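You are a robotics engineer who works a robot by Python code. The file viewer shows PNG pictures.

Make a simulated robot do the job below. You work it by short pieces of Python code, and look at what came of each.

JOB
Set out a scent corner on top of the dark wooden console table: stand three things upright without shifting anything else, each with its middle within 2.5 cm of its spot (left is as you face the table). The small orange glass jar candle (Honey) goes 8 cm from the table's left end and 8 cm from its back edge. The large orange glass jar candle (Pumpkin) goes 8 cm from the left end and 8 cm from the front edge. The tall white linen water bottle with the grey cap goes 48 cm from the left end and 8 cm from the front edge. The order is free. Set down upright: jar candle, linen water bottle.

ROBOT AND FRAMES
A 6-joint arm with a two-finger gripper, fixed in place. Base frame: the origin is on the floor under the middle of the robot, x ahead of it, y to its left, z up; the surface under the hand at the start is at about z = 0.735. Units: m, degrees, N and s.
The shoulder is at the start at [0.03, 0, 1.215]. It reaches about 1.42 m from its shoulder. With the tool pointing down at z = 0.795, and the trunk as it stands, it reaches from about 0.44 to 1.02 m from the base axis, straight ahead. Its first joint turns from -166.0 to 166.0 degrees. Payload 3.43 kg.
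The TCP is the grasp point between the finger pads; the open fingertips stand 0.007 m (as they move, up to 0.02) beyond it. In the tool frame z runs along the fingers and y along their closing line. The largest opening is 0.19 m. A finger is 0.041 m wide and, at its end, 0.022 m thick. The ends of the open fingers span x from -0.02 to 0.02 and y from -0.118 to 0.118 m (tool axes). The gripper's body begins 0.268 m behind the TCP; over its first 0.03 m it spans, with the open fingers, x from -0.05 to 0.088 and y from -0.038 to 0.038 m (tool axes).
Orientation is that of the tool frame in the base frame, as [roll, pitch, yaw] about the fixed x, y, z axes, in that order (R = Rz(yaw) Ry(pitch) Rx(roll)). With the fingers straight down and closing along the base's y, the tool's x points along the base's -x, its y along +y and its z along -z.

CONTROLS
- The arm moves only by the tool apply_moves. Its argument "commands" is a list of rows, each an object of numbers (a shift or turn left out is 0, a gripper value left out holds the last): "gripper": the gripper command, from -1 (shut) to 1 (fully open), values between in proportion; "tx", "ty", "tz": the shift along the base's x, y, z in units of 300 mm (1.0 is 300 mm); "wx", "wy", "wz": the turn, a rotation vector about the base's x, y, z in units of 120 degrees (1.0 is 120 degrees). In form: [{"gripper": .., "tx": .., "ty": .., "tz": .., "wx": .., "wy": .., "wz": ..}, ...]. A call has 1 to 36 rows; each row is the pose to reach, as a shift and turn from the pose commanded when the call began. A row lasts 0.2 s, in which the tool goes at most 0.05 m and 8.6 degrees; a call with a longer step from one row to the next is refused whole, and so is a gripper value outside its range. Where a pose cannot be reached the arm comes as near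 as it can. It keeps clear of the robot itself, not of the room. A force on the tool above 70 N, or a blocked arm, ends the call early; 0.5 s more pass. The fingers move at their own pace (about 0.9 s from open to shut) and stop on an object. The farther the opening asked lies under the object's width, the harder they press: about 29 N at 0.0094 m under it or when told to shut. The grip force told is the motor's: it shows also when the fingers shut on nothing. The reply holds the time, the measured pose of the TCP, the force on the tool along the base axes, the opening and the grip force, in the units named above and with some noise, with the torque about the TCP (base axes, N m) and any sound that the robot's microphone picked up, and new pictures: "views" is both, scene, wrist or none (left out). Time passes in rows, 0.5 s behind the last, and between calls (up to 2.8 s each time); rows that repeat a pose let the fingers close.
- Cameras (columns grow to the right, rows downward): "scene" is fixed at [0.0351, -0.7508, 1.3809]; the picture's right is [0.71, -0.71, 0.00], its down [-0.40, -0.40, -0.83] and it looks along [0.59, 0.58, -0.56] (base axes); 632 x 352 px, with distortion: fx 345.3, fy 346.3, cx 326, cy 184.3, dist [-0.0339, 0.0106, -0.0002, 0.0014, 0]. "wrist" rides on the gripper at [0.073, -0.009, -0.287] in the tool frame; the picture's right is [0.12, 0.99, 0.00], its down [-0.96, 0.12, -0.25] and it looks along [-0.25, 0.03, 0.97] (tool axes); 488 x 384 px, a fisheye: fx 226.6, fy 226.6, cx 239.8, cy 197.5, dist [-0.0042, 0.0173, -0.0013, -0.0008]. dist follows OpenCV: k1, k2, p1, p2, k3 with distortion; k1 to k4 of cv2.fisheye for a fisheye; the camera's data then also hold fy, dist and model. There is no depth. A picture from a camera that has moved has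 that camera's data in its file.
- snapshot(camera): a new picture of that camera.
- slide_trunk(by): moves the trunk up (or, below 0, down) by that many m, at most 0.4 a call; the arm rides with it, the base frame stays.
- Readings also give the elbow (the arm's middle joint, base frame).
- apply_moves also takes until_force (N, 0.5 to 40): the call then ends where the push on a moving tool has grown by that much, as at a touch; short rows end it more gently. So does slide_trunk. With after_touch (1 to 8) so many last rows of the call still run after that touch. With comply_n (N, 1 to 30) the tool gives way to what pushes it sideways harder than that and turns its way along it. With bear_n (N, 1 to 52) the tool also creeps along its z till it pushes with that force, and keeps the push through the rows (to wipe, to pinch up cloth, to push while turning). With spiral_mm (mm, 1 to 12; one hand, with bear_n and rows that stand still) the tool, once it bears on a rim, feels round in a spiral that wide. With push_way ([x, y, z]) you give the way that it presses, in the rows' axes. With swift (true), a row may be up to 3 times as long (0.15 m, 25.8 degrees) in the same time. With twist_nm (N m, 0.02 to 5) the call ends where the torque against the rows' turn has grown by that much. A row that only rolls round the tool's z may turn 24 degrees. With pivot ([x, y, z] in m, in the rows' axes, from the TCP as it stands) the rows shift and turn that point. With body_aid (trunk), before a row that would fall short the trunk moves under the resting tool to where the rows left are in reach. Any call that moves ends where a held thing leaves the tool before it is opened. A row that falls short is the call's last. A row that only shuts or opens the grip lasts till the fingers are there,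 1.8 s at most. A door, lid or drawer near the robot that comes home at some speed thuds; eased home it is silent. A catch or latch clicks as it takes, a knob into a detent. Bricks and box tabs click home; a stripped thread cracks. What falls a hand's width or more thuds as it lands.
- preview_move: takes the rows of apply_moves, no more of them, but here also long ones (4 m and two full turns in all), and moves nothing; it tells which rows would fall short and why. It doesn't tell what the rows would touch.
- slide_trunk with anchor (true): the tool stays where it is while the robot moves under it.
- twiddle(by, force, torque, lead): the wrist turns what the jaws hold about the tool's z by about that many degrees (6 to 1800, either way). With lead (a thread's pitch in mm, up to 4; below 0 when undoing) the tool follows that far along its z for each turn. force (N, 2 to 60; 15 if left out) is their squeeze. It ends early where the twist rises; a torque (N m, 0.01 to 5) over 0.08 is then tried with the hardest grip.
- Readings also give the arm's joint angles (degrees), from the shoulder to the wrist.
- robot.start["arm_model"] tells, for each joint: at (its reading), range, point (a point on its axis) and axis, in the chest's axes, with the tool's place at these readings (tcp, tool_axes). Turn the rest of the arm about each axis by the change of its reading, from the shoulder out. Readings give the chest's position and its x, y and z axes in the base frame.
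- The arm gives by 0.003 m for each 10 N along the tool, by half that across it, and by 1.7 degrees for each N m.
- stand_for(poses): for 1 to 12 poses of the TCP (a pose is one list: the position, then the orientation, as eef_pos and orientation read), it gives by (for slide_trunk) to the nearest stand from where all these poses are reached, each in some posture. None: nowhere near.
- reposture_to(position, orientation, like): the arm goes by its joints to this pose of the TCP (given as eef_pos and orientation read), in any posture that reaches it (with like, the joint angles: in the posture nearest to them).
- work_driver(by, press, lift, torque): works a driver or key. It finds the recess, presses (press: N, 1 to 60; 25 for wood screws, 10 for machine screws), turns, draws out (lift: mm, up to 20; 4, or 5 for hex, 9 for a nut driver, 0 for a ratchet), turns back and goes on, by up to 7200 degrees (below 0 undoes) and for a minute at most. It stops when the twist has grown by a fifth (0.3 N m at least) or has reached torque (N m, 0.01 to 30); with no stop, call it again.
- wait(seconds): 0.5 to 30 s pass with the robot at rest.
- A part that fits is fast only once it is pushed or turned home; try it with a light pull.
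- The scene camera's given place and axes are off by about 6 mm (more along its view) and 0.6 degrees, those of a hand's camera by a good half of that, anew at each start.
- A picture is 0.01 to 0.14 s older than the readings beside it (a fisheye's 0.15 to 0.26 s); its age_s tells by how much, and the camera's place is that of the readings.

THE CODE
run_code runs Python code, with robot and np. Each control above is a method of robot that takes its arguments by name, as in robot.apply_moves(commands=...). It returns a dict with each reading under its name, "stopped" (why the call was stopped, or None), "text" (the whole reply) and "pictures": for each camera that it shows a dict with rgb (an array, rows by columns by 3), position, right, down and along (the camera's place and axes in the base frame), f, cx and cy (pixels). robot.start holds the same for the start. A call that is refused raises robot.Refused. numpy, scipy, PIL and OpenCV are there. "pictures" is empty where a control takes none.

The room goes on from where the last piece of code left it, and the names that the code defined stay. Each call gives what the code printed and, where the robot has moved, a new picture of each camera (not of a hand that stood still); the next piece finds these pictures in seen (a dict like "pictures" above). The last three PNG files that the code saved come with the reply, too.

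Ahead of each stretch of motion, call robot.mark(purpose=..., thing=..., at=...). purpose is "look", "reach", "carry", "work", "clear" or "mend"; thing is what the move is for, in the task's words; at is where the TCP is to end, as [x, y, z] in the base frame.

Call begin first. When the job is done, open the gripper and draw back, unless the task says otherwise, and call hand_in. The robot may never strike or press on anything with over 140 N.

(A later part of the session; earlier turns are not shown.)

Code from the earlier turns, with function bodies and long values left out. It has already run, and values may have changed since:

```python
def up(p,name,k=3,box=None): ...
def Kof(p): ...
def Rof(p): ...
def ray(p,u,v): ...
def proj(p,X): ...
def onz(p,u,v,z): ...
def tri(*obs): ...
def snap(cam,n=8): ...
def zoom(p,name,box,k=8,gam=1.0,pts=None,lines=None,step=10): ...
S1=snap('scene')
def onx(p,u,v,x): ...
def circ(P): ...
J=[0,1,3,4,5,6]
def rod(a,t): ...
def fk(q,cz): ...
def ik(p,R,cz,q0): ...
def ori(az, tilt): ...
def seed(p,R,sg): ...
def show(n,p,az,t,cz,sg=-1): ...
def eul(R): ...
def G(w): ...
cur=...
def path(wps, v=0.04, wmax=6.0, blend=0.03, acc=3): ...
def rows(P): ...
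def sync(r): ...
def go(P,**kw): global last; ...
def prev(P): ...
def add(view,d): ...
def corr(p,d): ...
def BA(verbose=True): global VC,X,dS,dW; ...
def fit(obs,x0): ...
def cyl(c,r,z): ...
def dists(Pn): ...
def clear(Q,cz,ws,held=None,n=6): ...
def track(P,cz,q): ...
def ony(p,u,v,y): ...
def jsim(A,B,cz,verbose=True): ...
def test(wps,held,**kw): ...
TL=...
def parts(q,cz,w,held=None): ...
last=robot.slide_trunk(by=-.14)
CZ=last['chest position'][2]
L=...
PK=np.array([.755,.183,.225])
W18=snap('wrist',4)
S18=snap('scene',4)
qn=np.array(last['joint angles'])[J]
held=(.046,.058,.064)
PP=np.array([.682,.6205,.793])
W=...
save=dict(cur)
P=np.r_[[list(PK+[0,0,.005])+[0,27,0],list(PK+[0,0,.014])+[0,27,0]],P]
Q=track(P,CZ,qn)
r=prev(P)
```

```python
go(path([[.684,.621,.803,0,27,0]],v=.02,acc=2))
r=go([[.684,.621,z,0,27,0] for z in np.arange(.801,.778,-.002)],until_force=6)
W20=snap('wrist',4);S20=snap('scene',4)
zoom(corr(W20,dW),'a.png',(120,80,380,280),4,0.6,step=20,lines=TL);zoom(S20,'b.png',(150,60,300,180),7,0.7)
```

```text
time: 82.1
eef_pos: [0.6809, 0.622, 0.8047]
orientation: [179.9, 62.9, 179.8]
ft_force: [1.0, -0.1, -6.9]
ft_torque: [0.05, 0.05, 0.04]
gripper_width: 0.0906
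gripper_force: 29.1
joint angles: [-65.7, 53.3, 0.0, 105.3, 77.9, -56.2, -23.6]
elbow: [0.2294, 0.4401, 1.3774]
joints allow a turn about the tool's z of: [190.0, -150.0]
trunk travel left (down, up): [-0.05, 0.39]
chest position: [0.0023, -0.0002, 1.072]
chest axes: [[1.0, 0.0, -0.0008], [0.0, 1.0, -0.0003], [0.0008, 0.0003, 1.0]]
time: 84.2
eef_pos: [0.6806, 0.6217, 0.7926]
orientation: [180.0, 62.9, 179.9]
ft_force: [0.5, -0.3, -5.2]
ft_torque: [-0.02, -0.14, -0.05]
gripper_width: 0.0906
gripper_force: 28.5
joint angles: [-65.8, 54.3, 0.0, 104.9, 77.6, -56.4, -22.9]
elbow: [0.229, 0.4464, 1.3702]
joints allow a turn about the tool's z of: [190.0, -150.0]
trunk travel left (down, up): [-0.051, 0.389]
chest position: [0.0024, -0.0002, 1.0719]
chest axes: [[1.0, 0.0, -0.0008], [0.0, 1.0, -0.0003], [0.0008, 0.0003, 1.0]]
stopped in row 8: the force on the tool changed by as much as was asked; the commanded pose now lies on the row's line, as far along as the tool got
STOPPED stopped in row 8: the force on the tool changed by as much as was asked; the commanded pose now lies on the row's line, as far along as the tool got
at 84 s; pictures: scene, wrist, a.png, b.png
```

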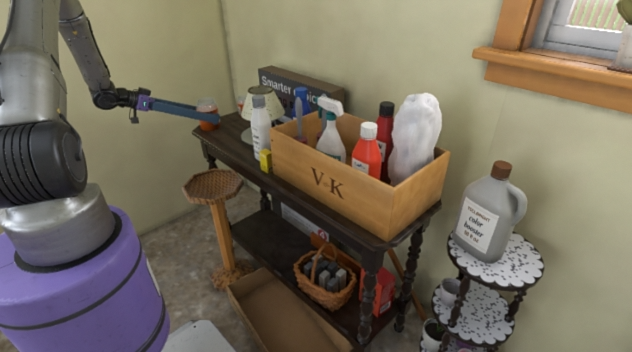

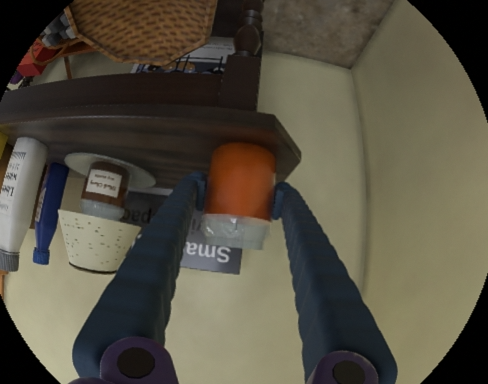

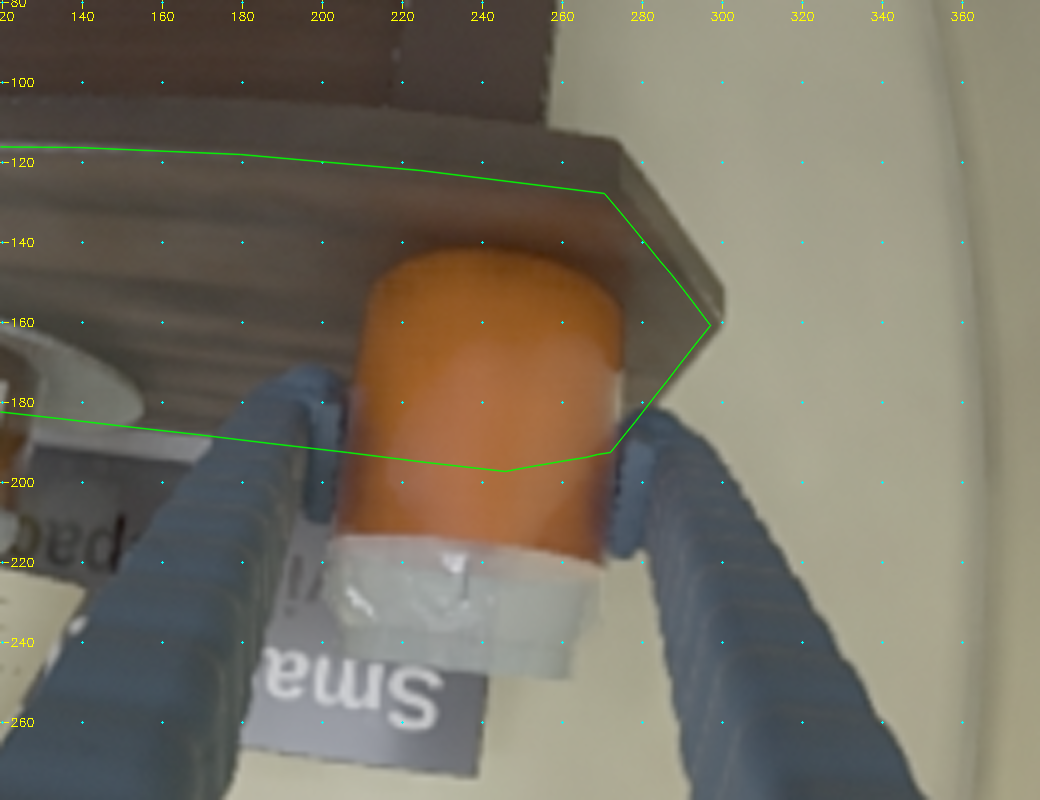

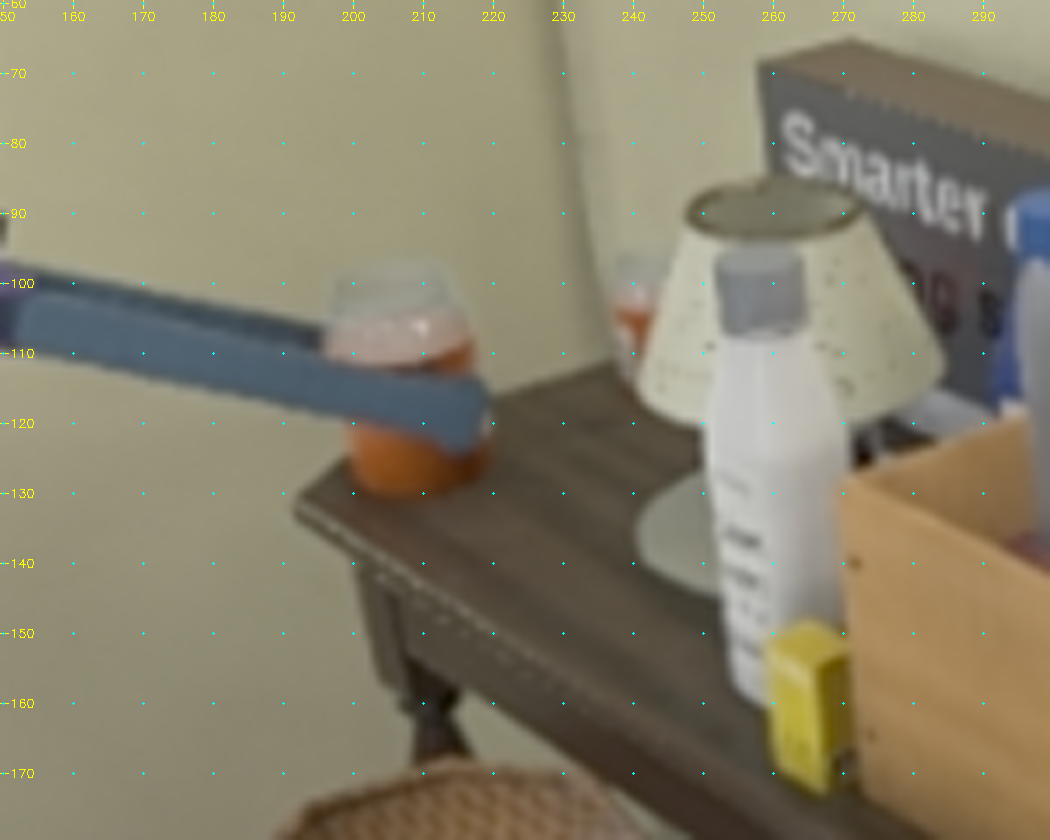

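```python
x,y,z=cur['p'];az=cur['az'];t=cur['t'];e=cur['p']+[-.15,0,.10]
robot.mark(purpose='clear',thing='large jar candle (Pumpkin)',at=[float(v) for v in e])
cur['w']=.13;qn=np.array(last['joint angles'])[J]
P=np.r_[[[x,y,z-.0012,az,t,0],[x,y,z-.0012,az,t,.098],[x,y,z-.0012,az,t,.13]],path([list(e)+[az,t,.19]],v=.03,acc=3)]
clear(track(P,CZ,qn),CZ,P[:,5])
go(P);W21=snap('wrist');S21=snap('scene')
Sc=corr(S21,dS);c=corr(W21,dW)
L=[cyl([.681,.621],.041,.735),cyl([.681,.621],.039,.857),cyl([.865,.621],.027,.735),cyl([.865,.621],.025,.83),cyl([.681,.221],.022,.974)]
zoom(c,'a.png',(0,0,400,280),4,0.6,step=20,lines=TL+L);zoom(Sc,'b.png',(170,60,320,180),8,0.7,lines=L)
d=np.abs(S21['rgb']*S1['rgb'][:,450:].mean()/S21['rgb'][:,450:].mean()-S1['rgb']).max(2);up(np.concatenate([S21['rgb'],np.repeat(np.clip(d*4,0,255)[...,None],3,2)]),'c.png',2)
```

```text
[(('fing', 'top'), (0.033, 0)), (('fing', 'apron'), (0.048, 0)), (('fing', 'legFL'), (0.068, 0)), (('fing', 'lampS'), (0.1, 2)), (('fing', 'honey'), (0.133, 0)), (('fing', 'lampT'), (0.145, 3))]
time: 88.2
eef_pos: [0.5306, 0.6226, 0.8922]
orientation: [179.7, 63.1, 179.4]
ft_force: [0.8, -0.7, 0.7]
ft_torque: [0.0, -0.01, -0.01]
gripper_width: 0.1876
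gripper_force: 0.1
joint angles: [-78.1, 43.3, 0.0, 113.0, 91.1, -60.8, -26.6]
elbow: [0.1182, 0.4125, 1.4576]
joints allow a turn about the tool's z of: [200.0, -140.0]
trunk travel left (down, up): [-0.051, 0.389]
chest position: [0.0018, -0.0004, 1.072]
chest axes: [[1.0, 0.0, -0.0003], [0.0, 1.0, -0.0001], [0.0003, 0.0001, 1.0]]
at 88 s; pictures: scene, wrist, a.png, b.png, c.png
```

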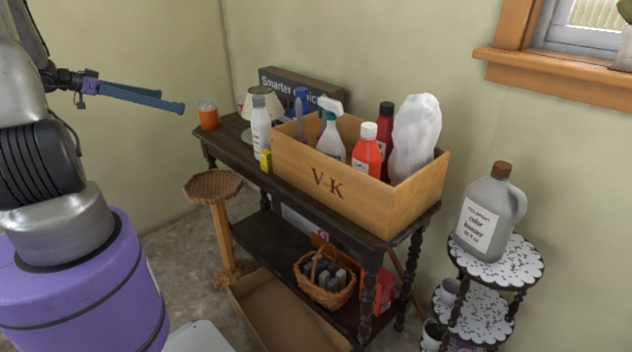

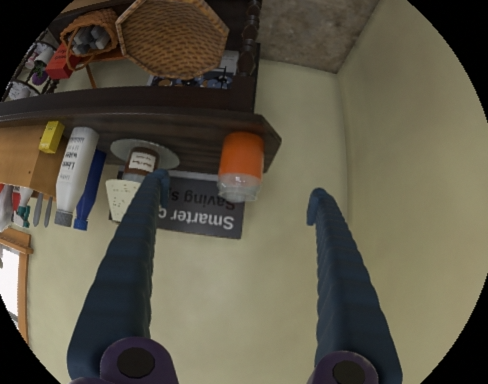

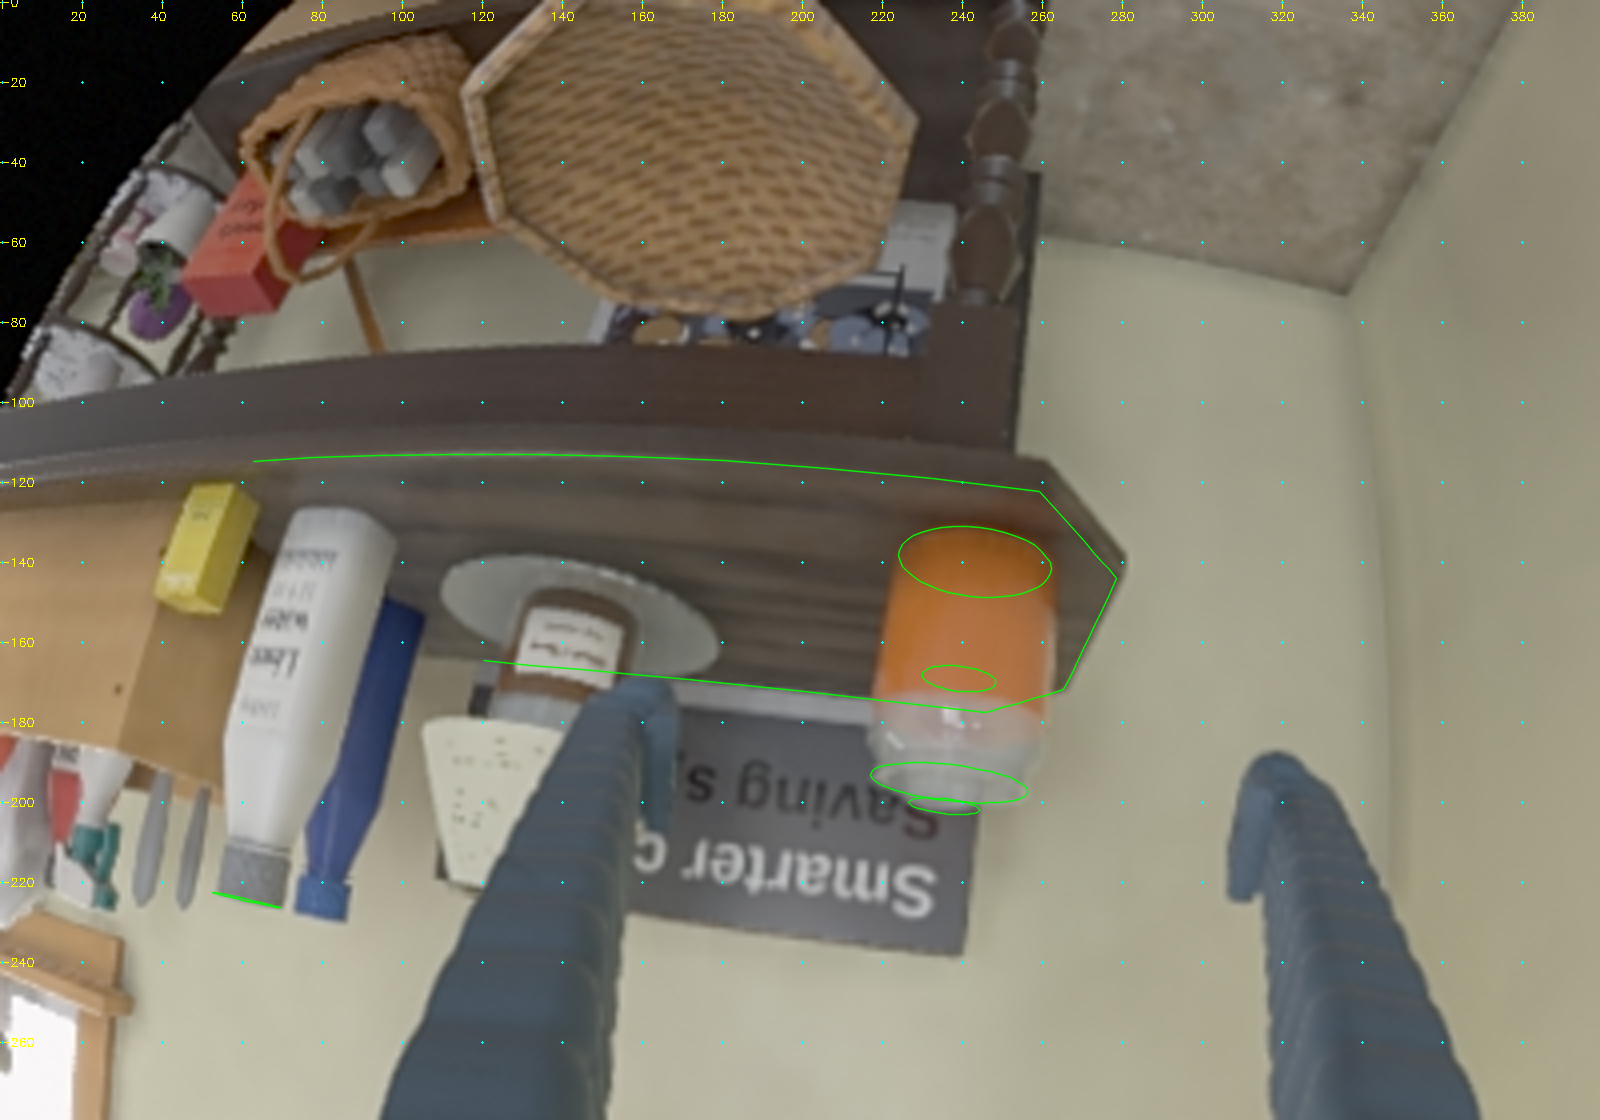

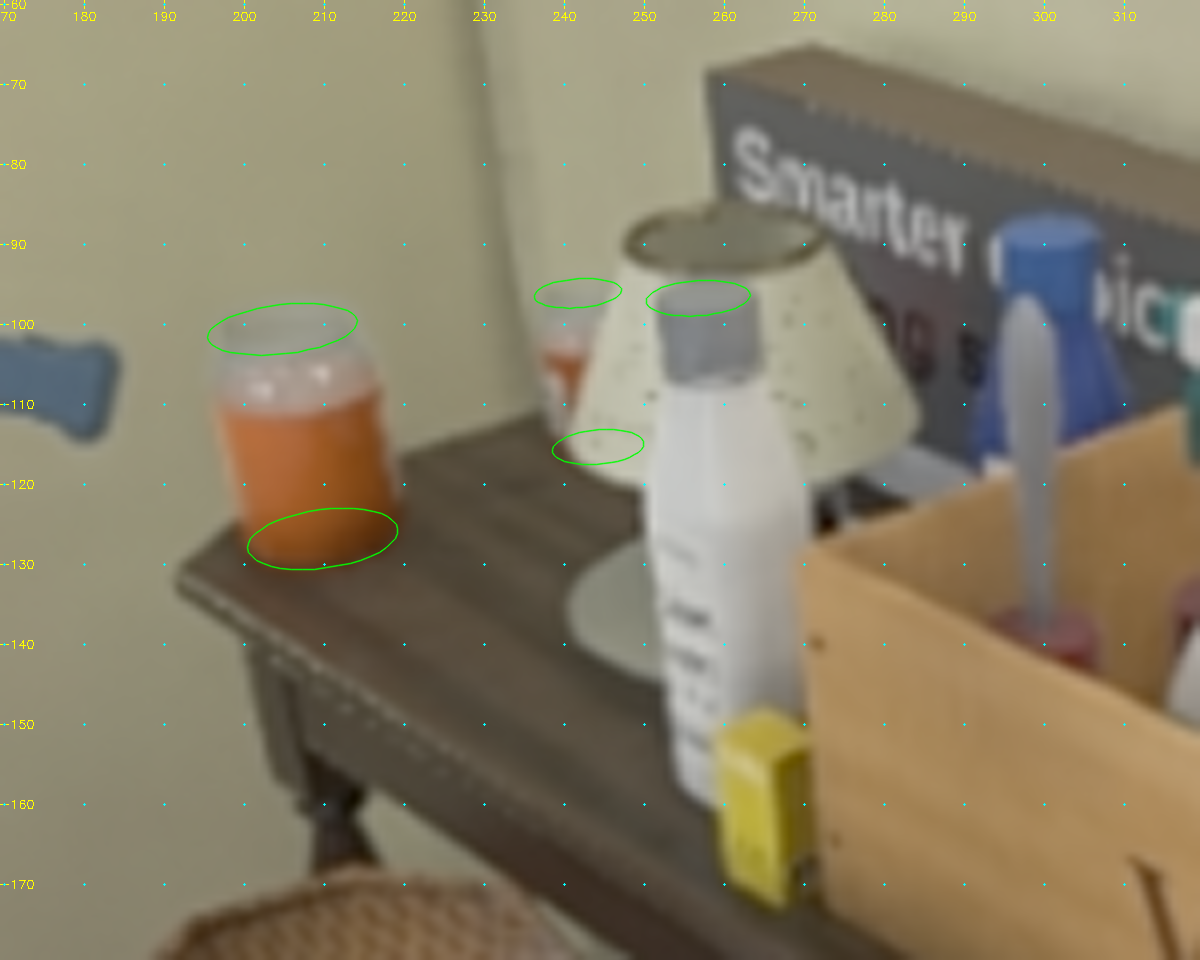

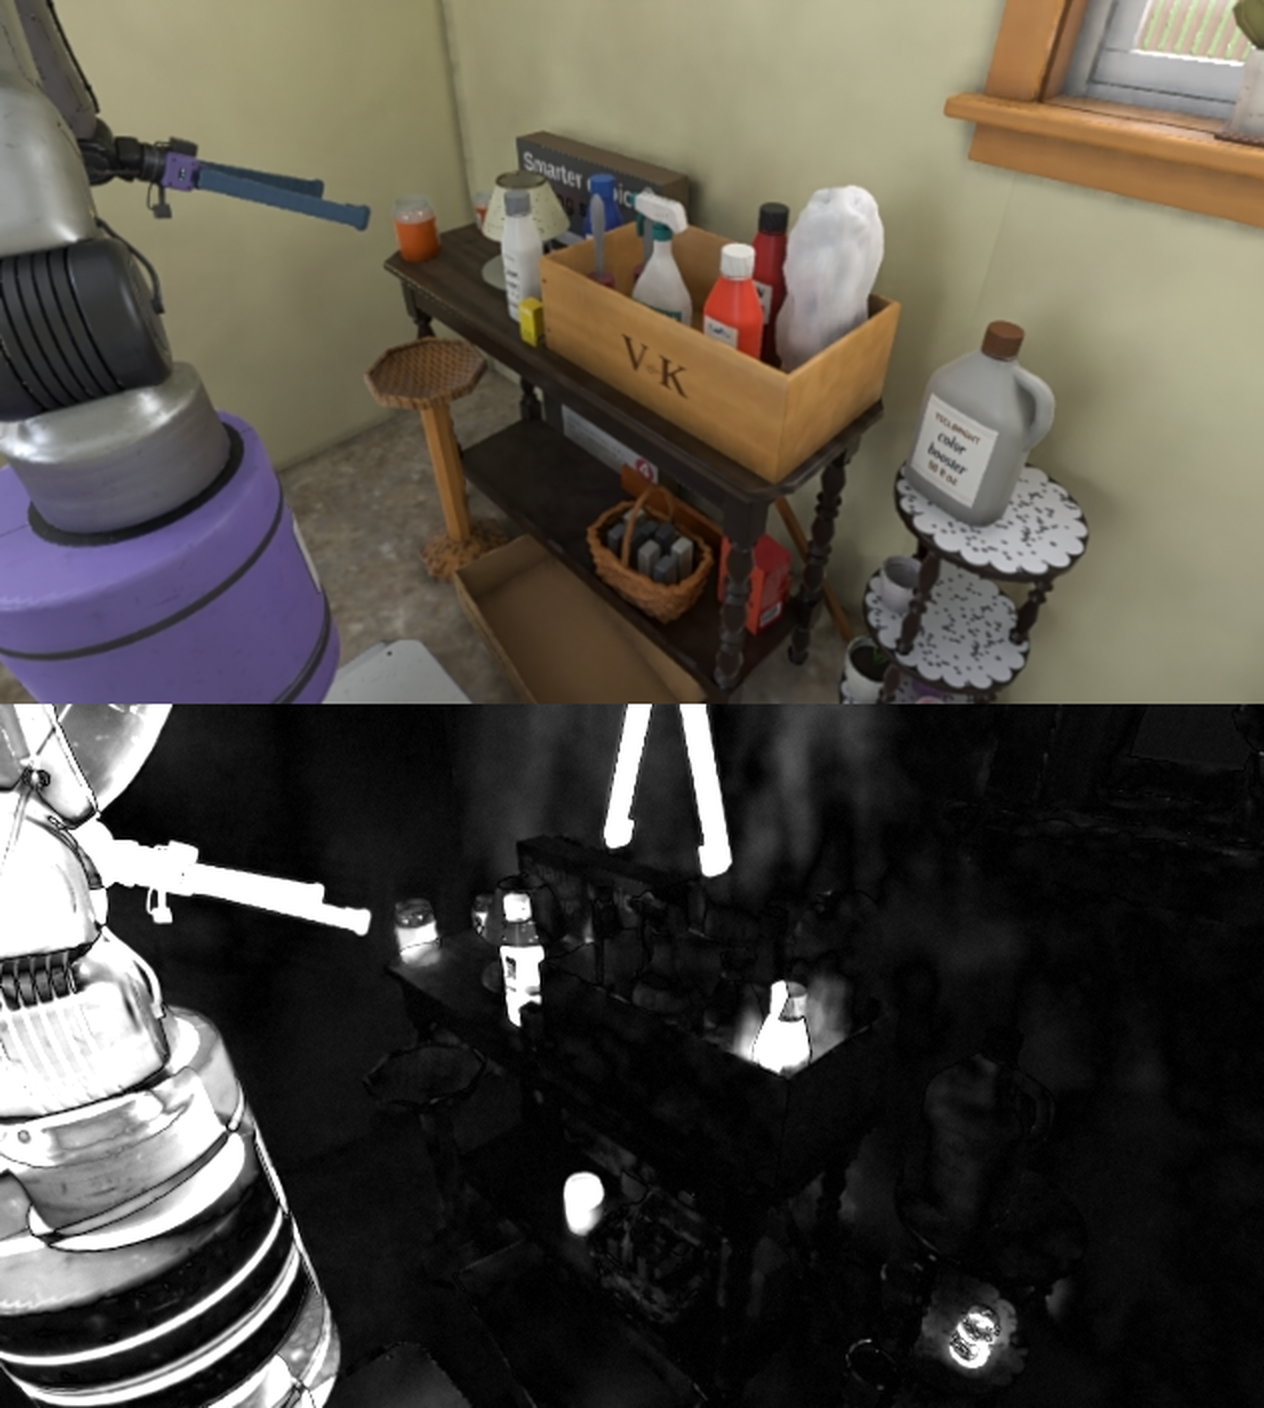

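Request:
hand_in()

```text
Handed in.
```

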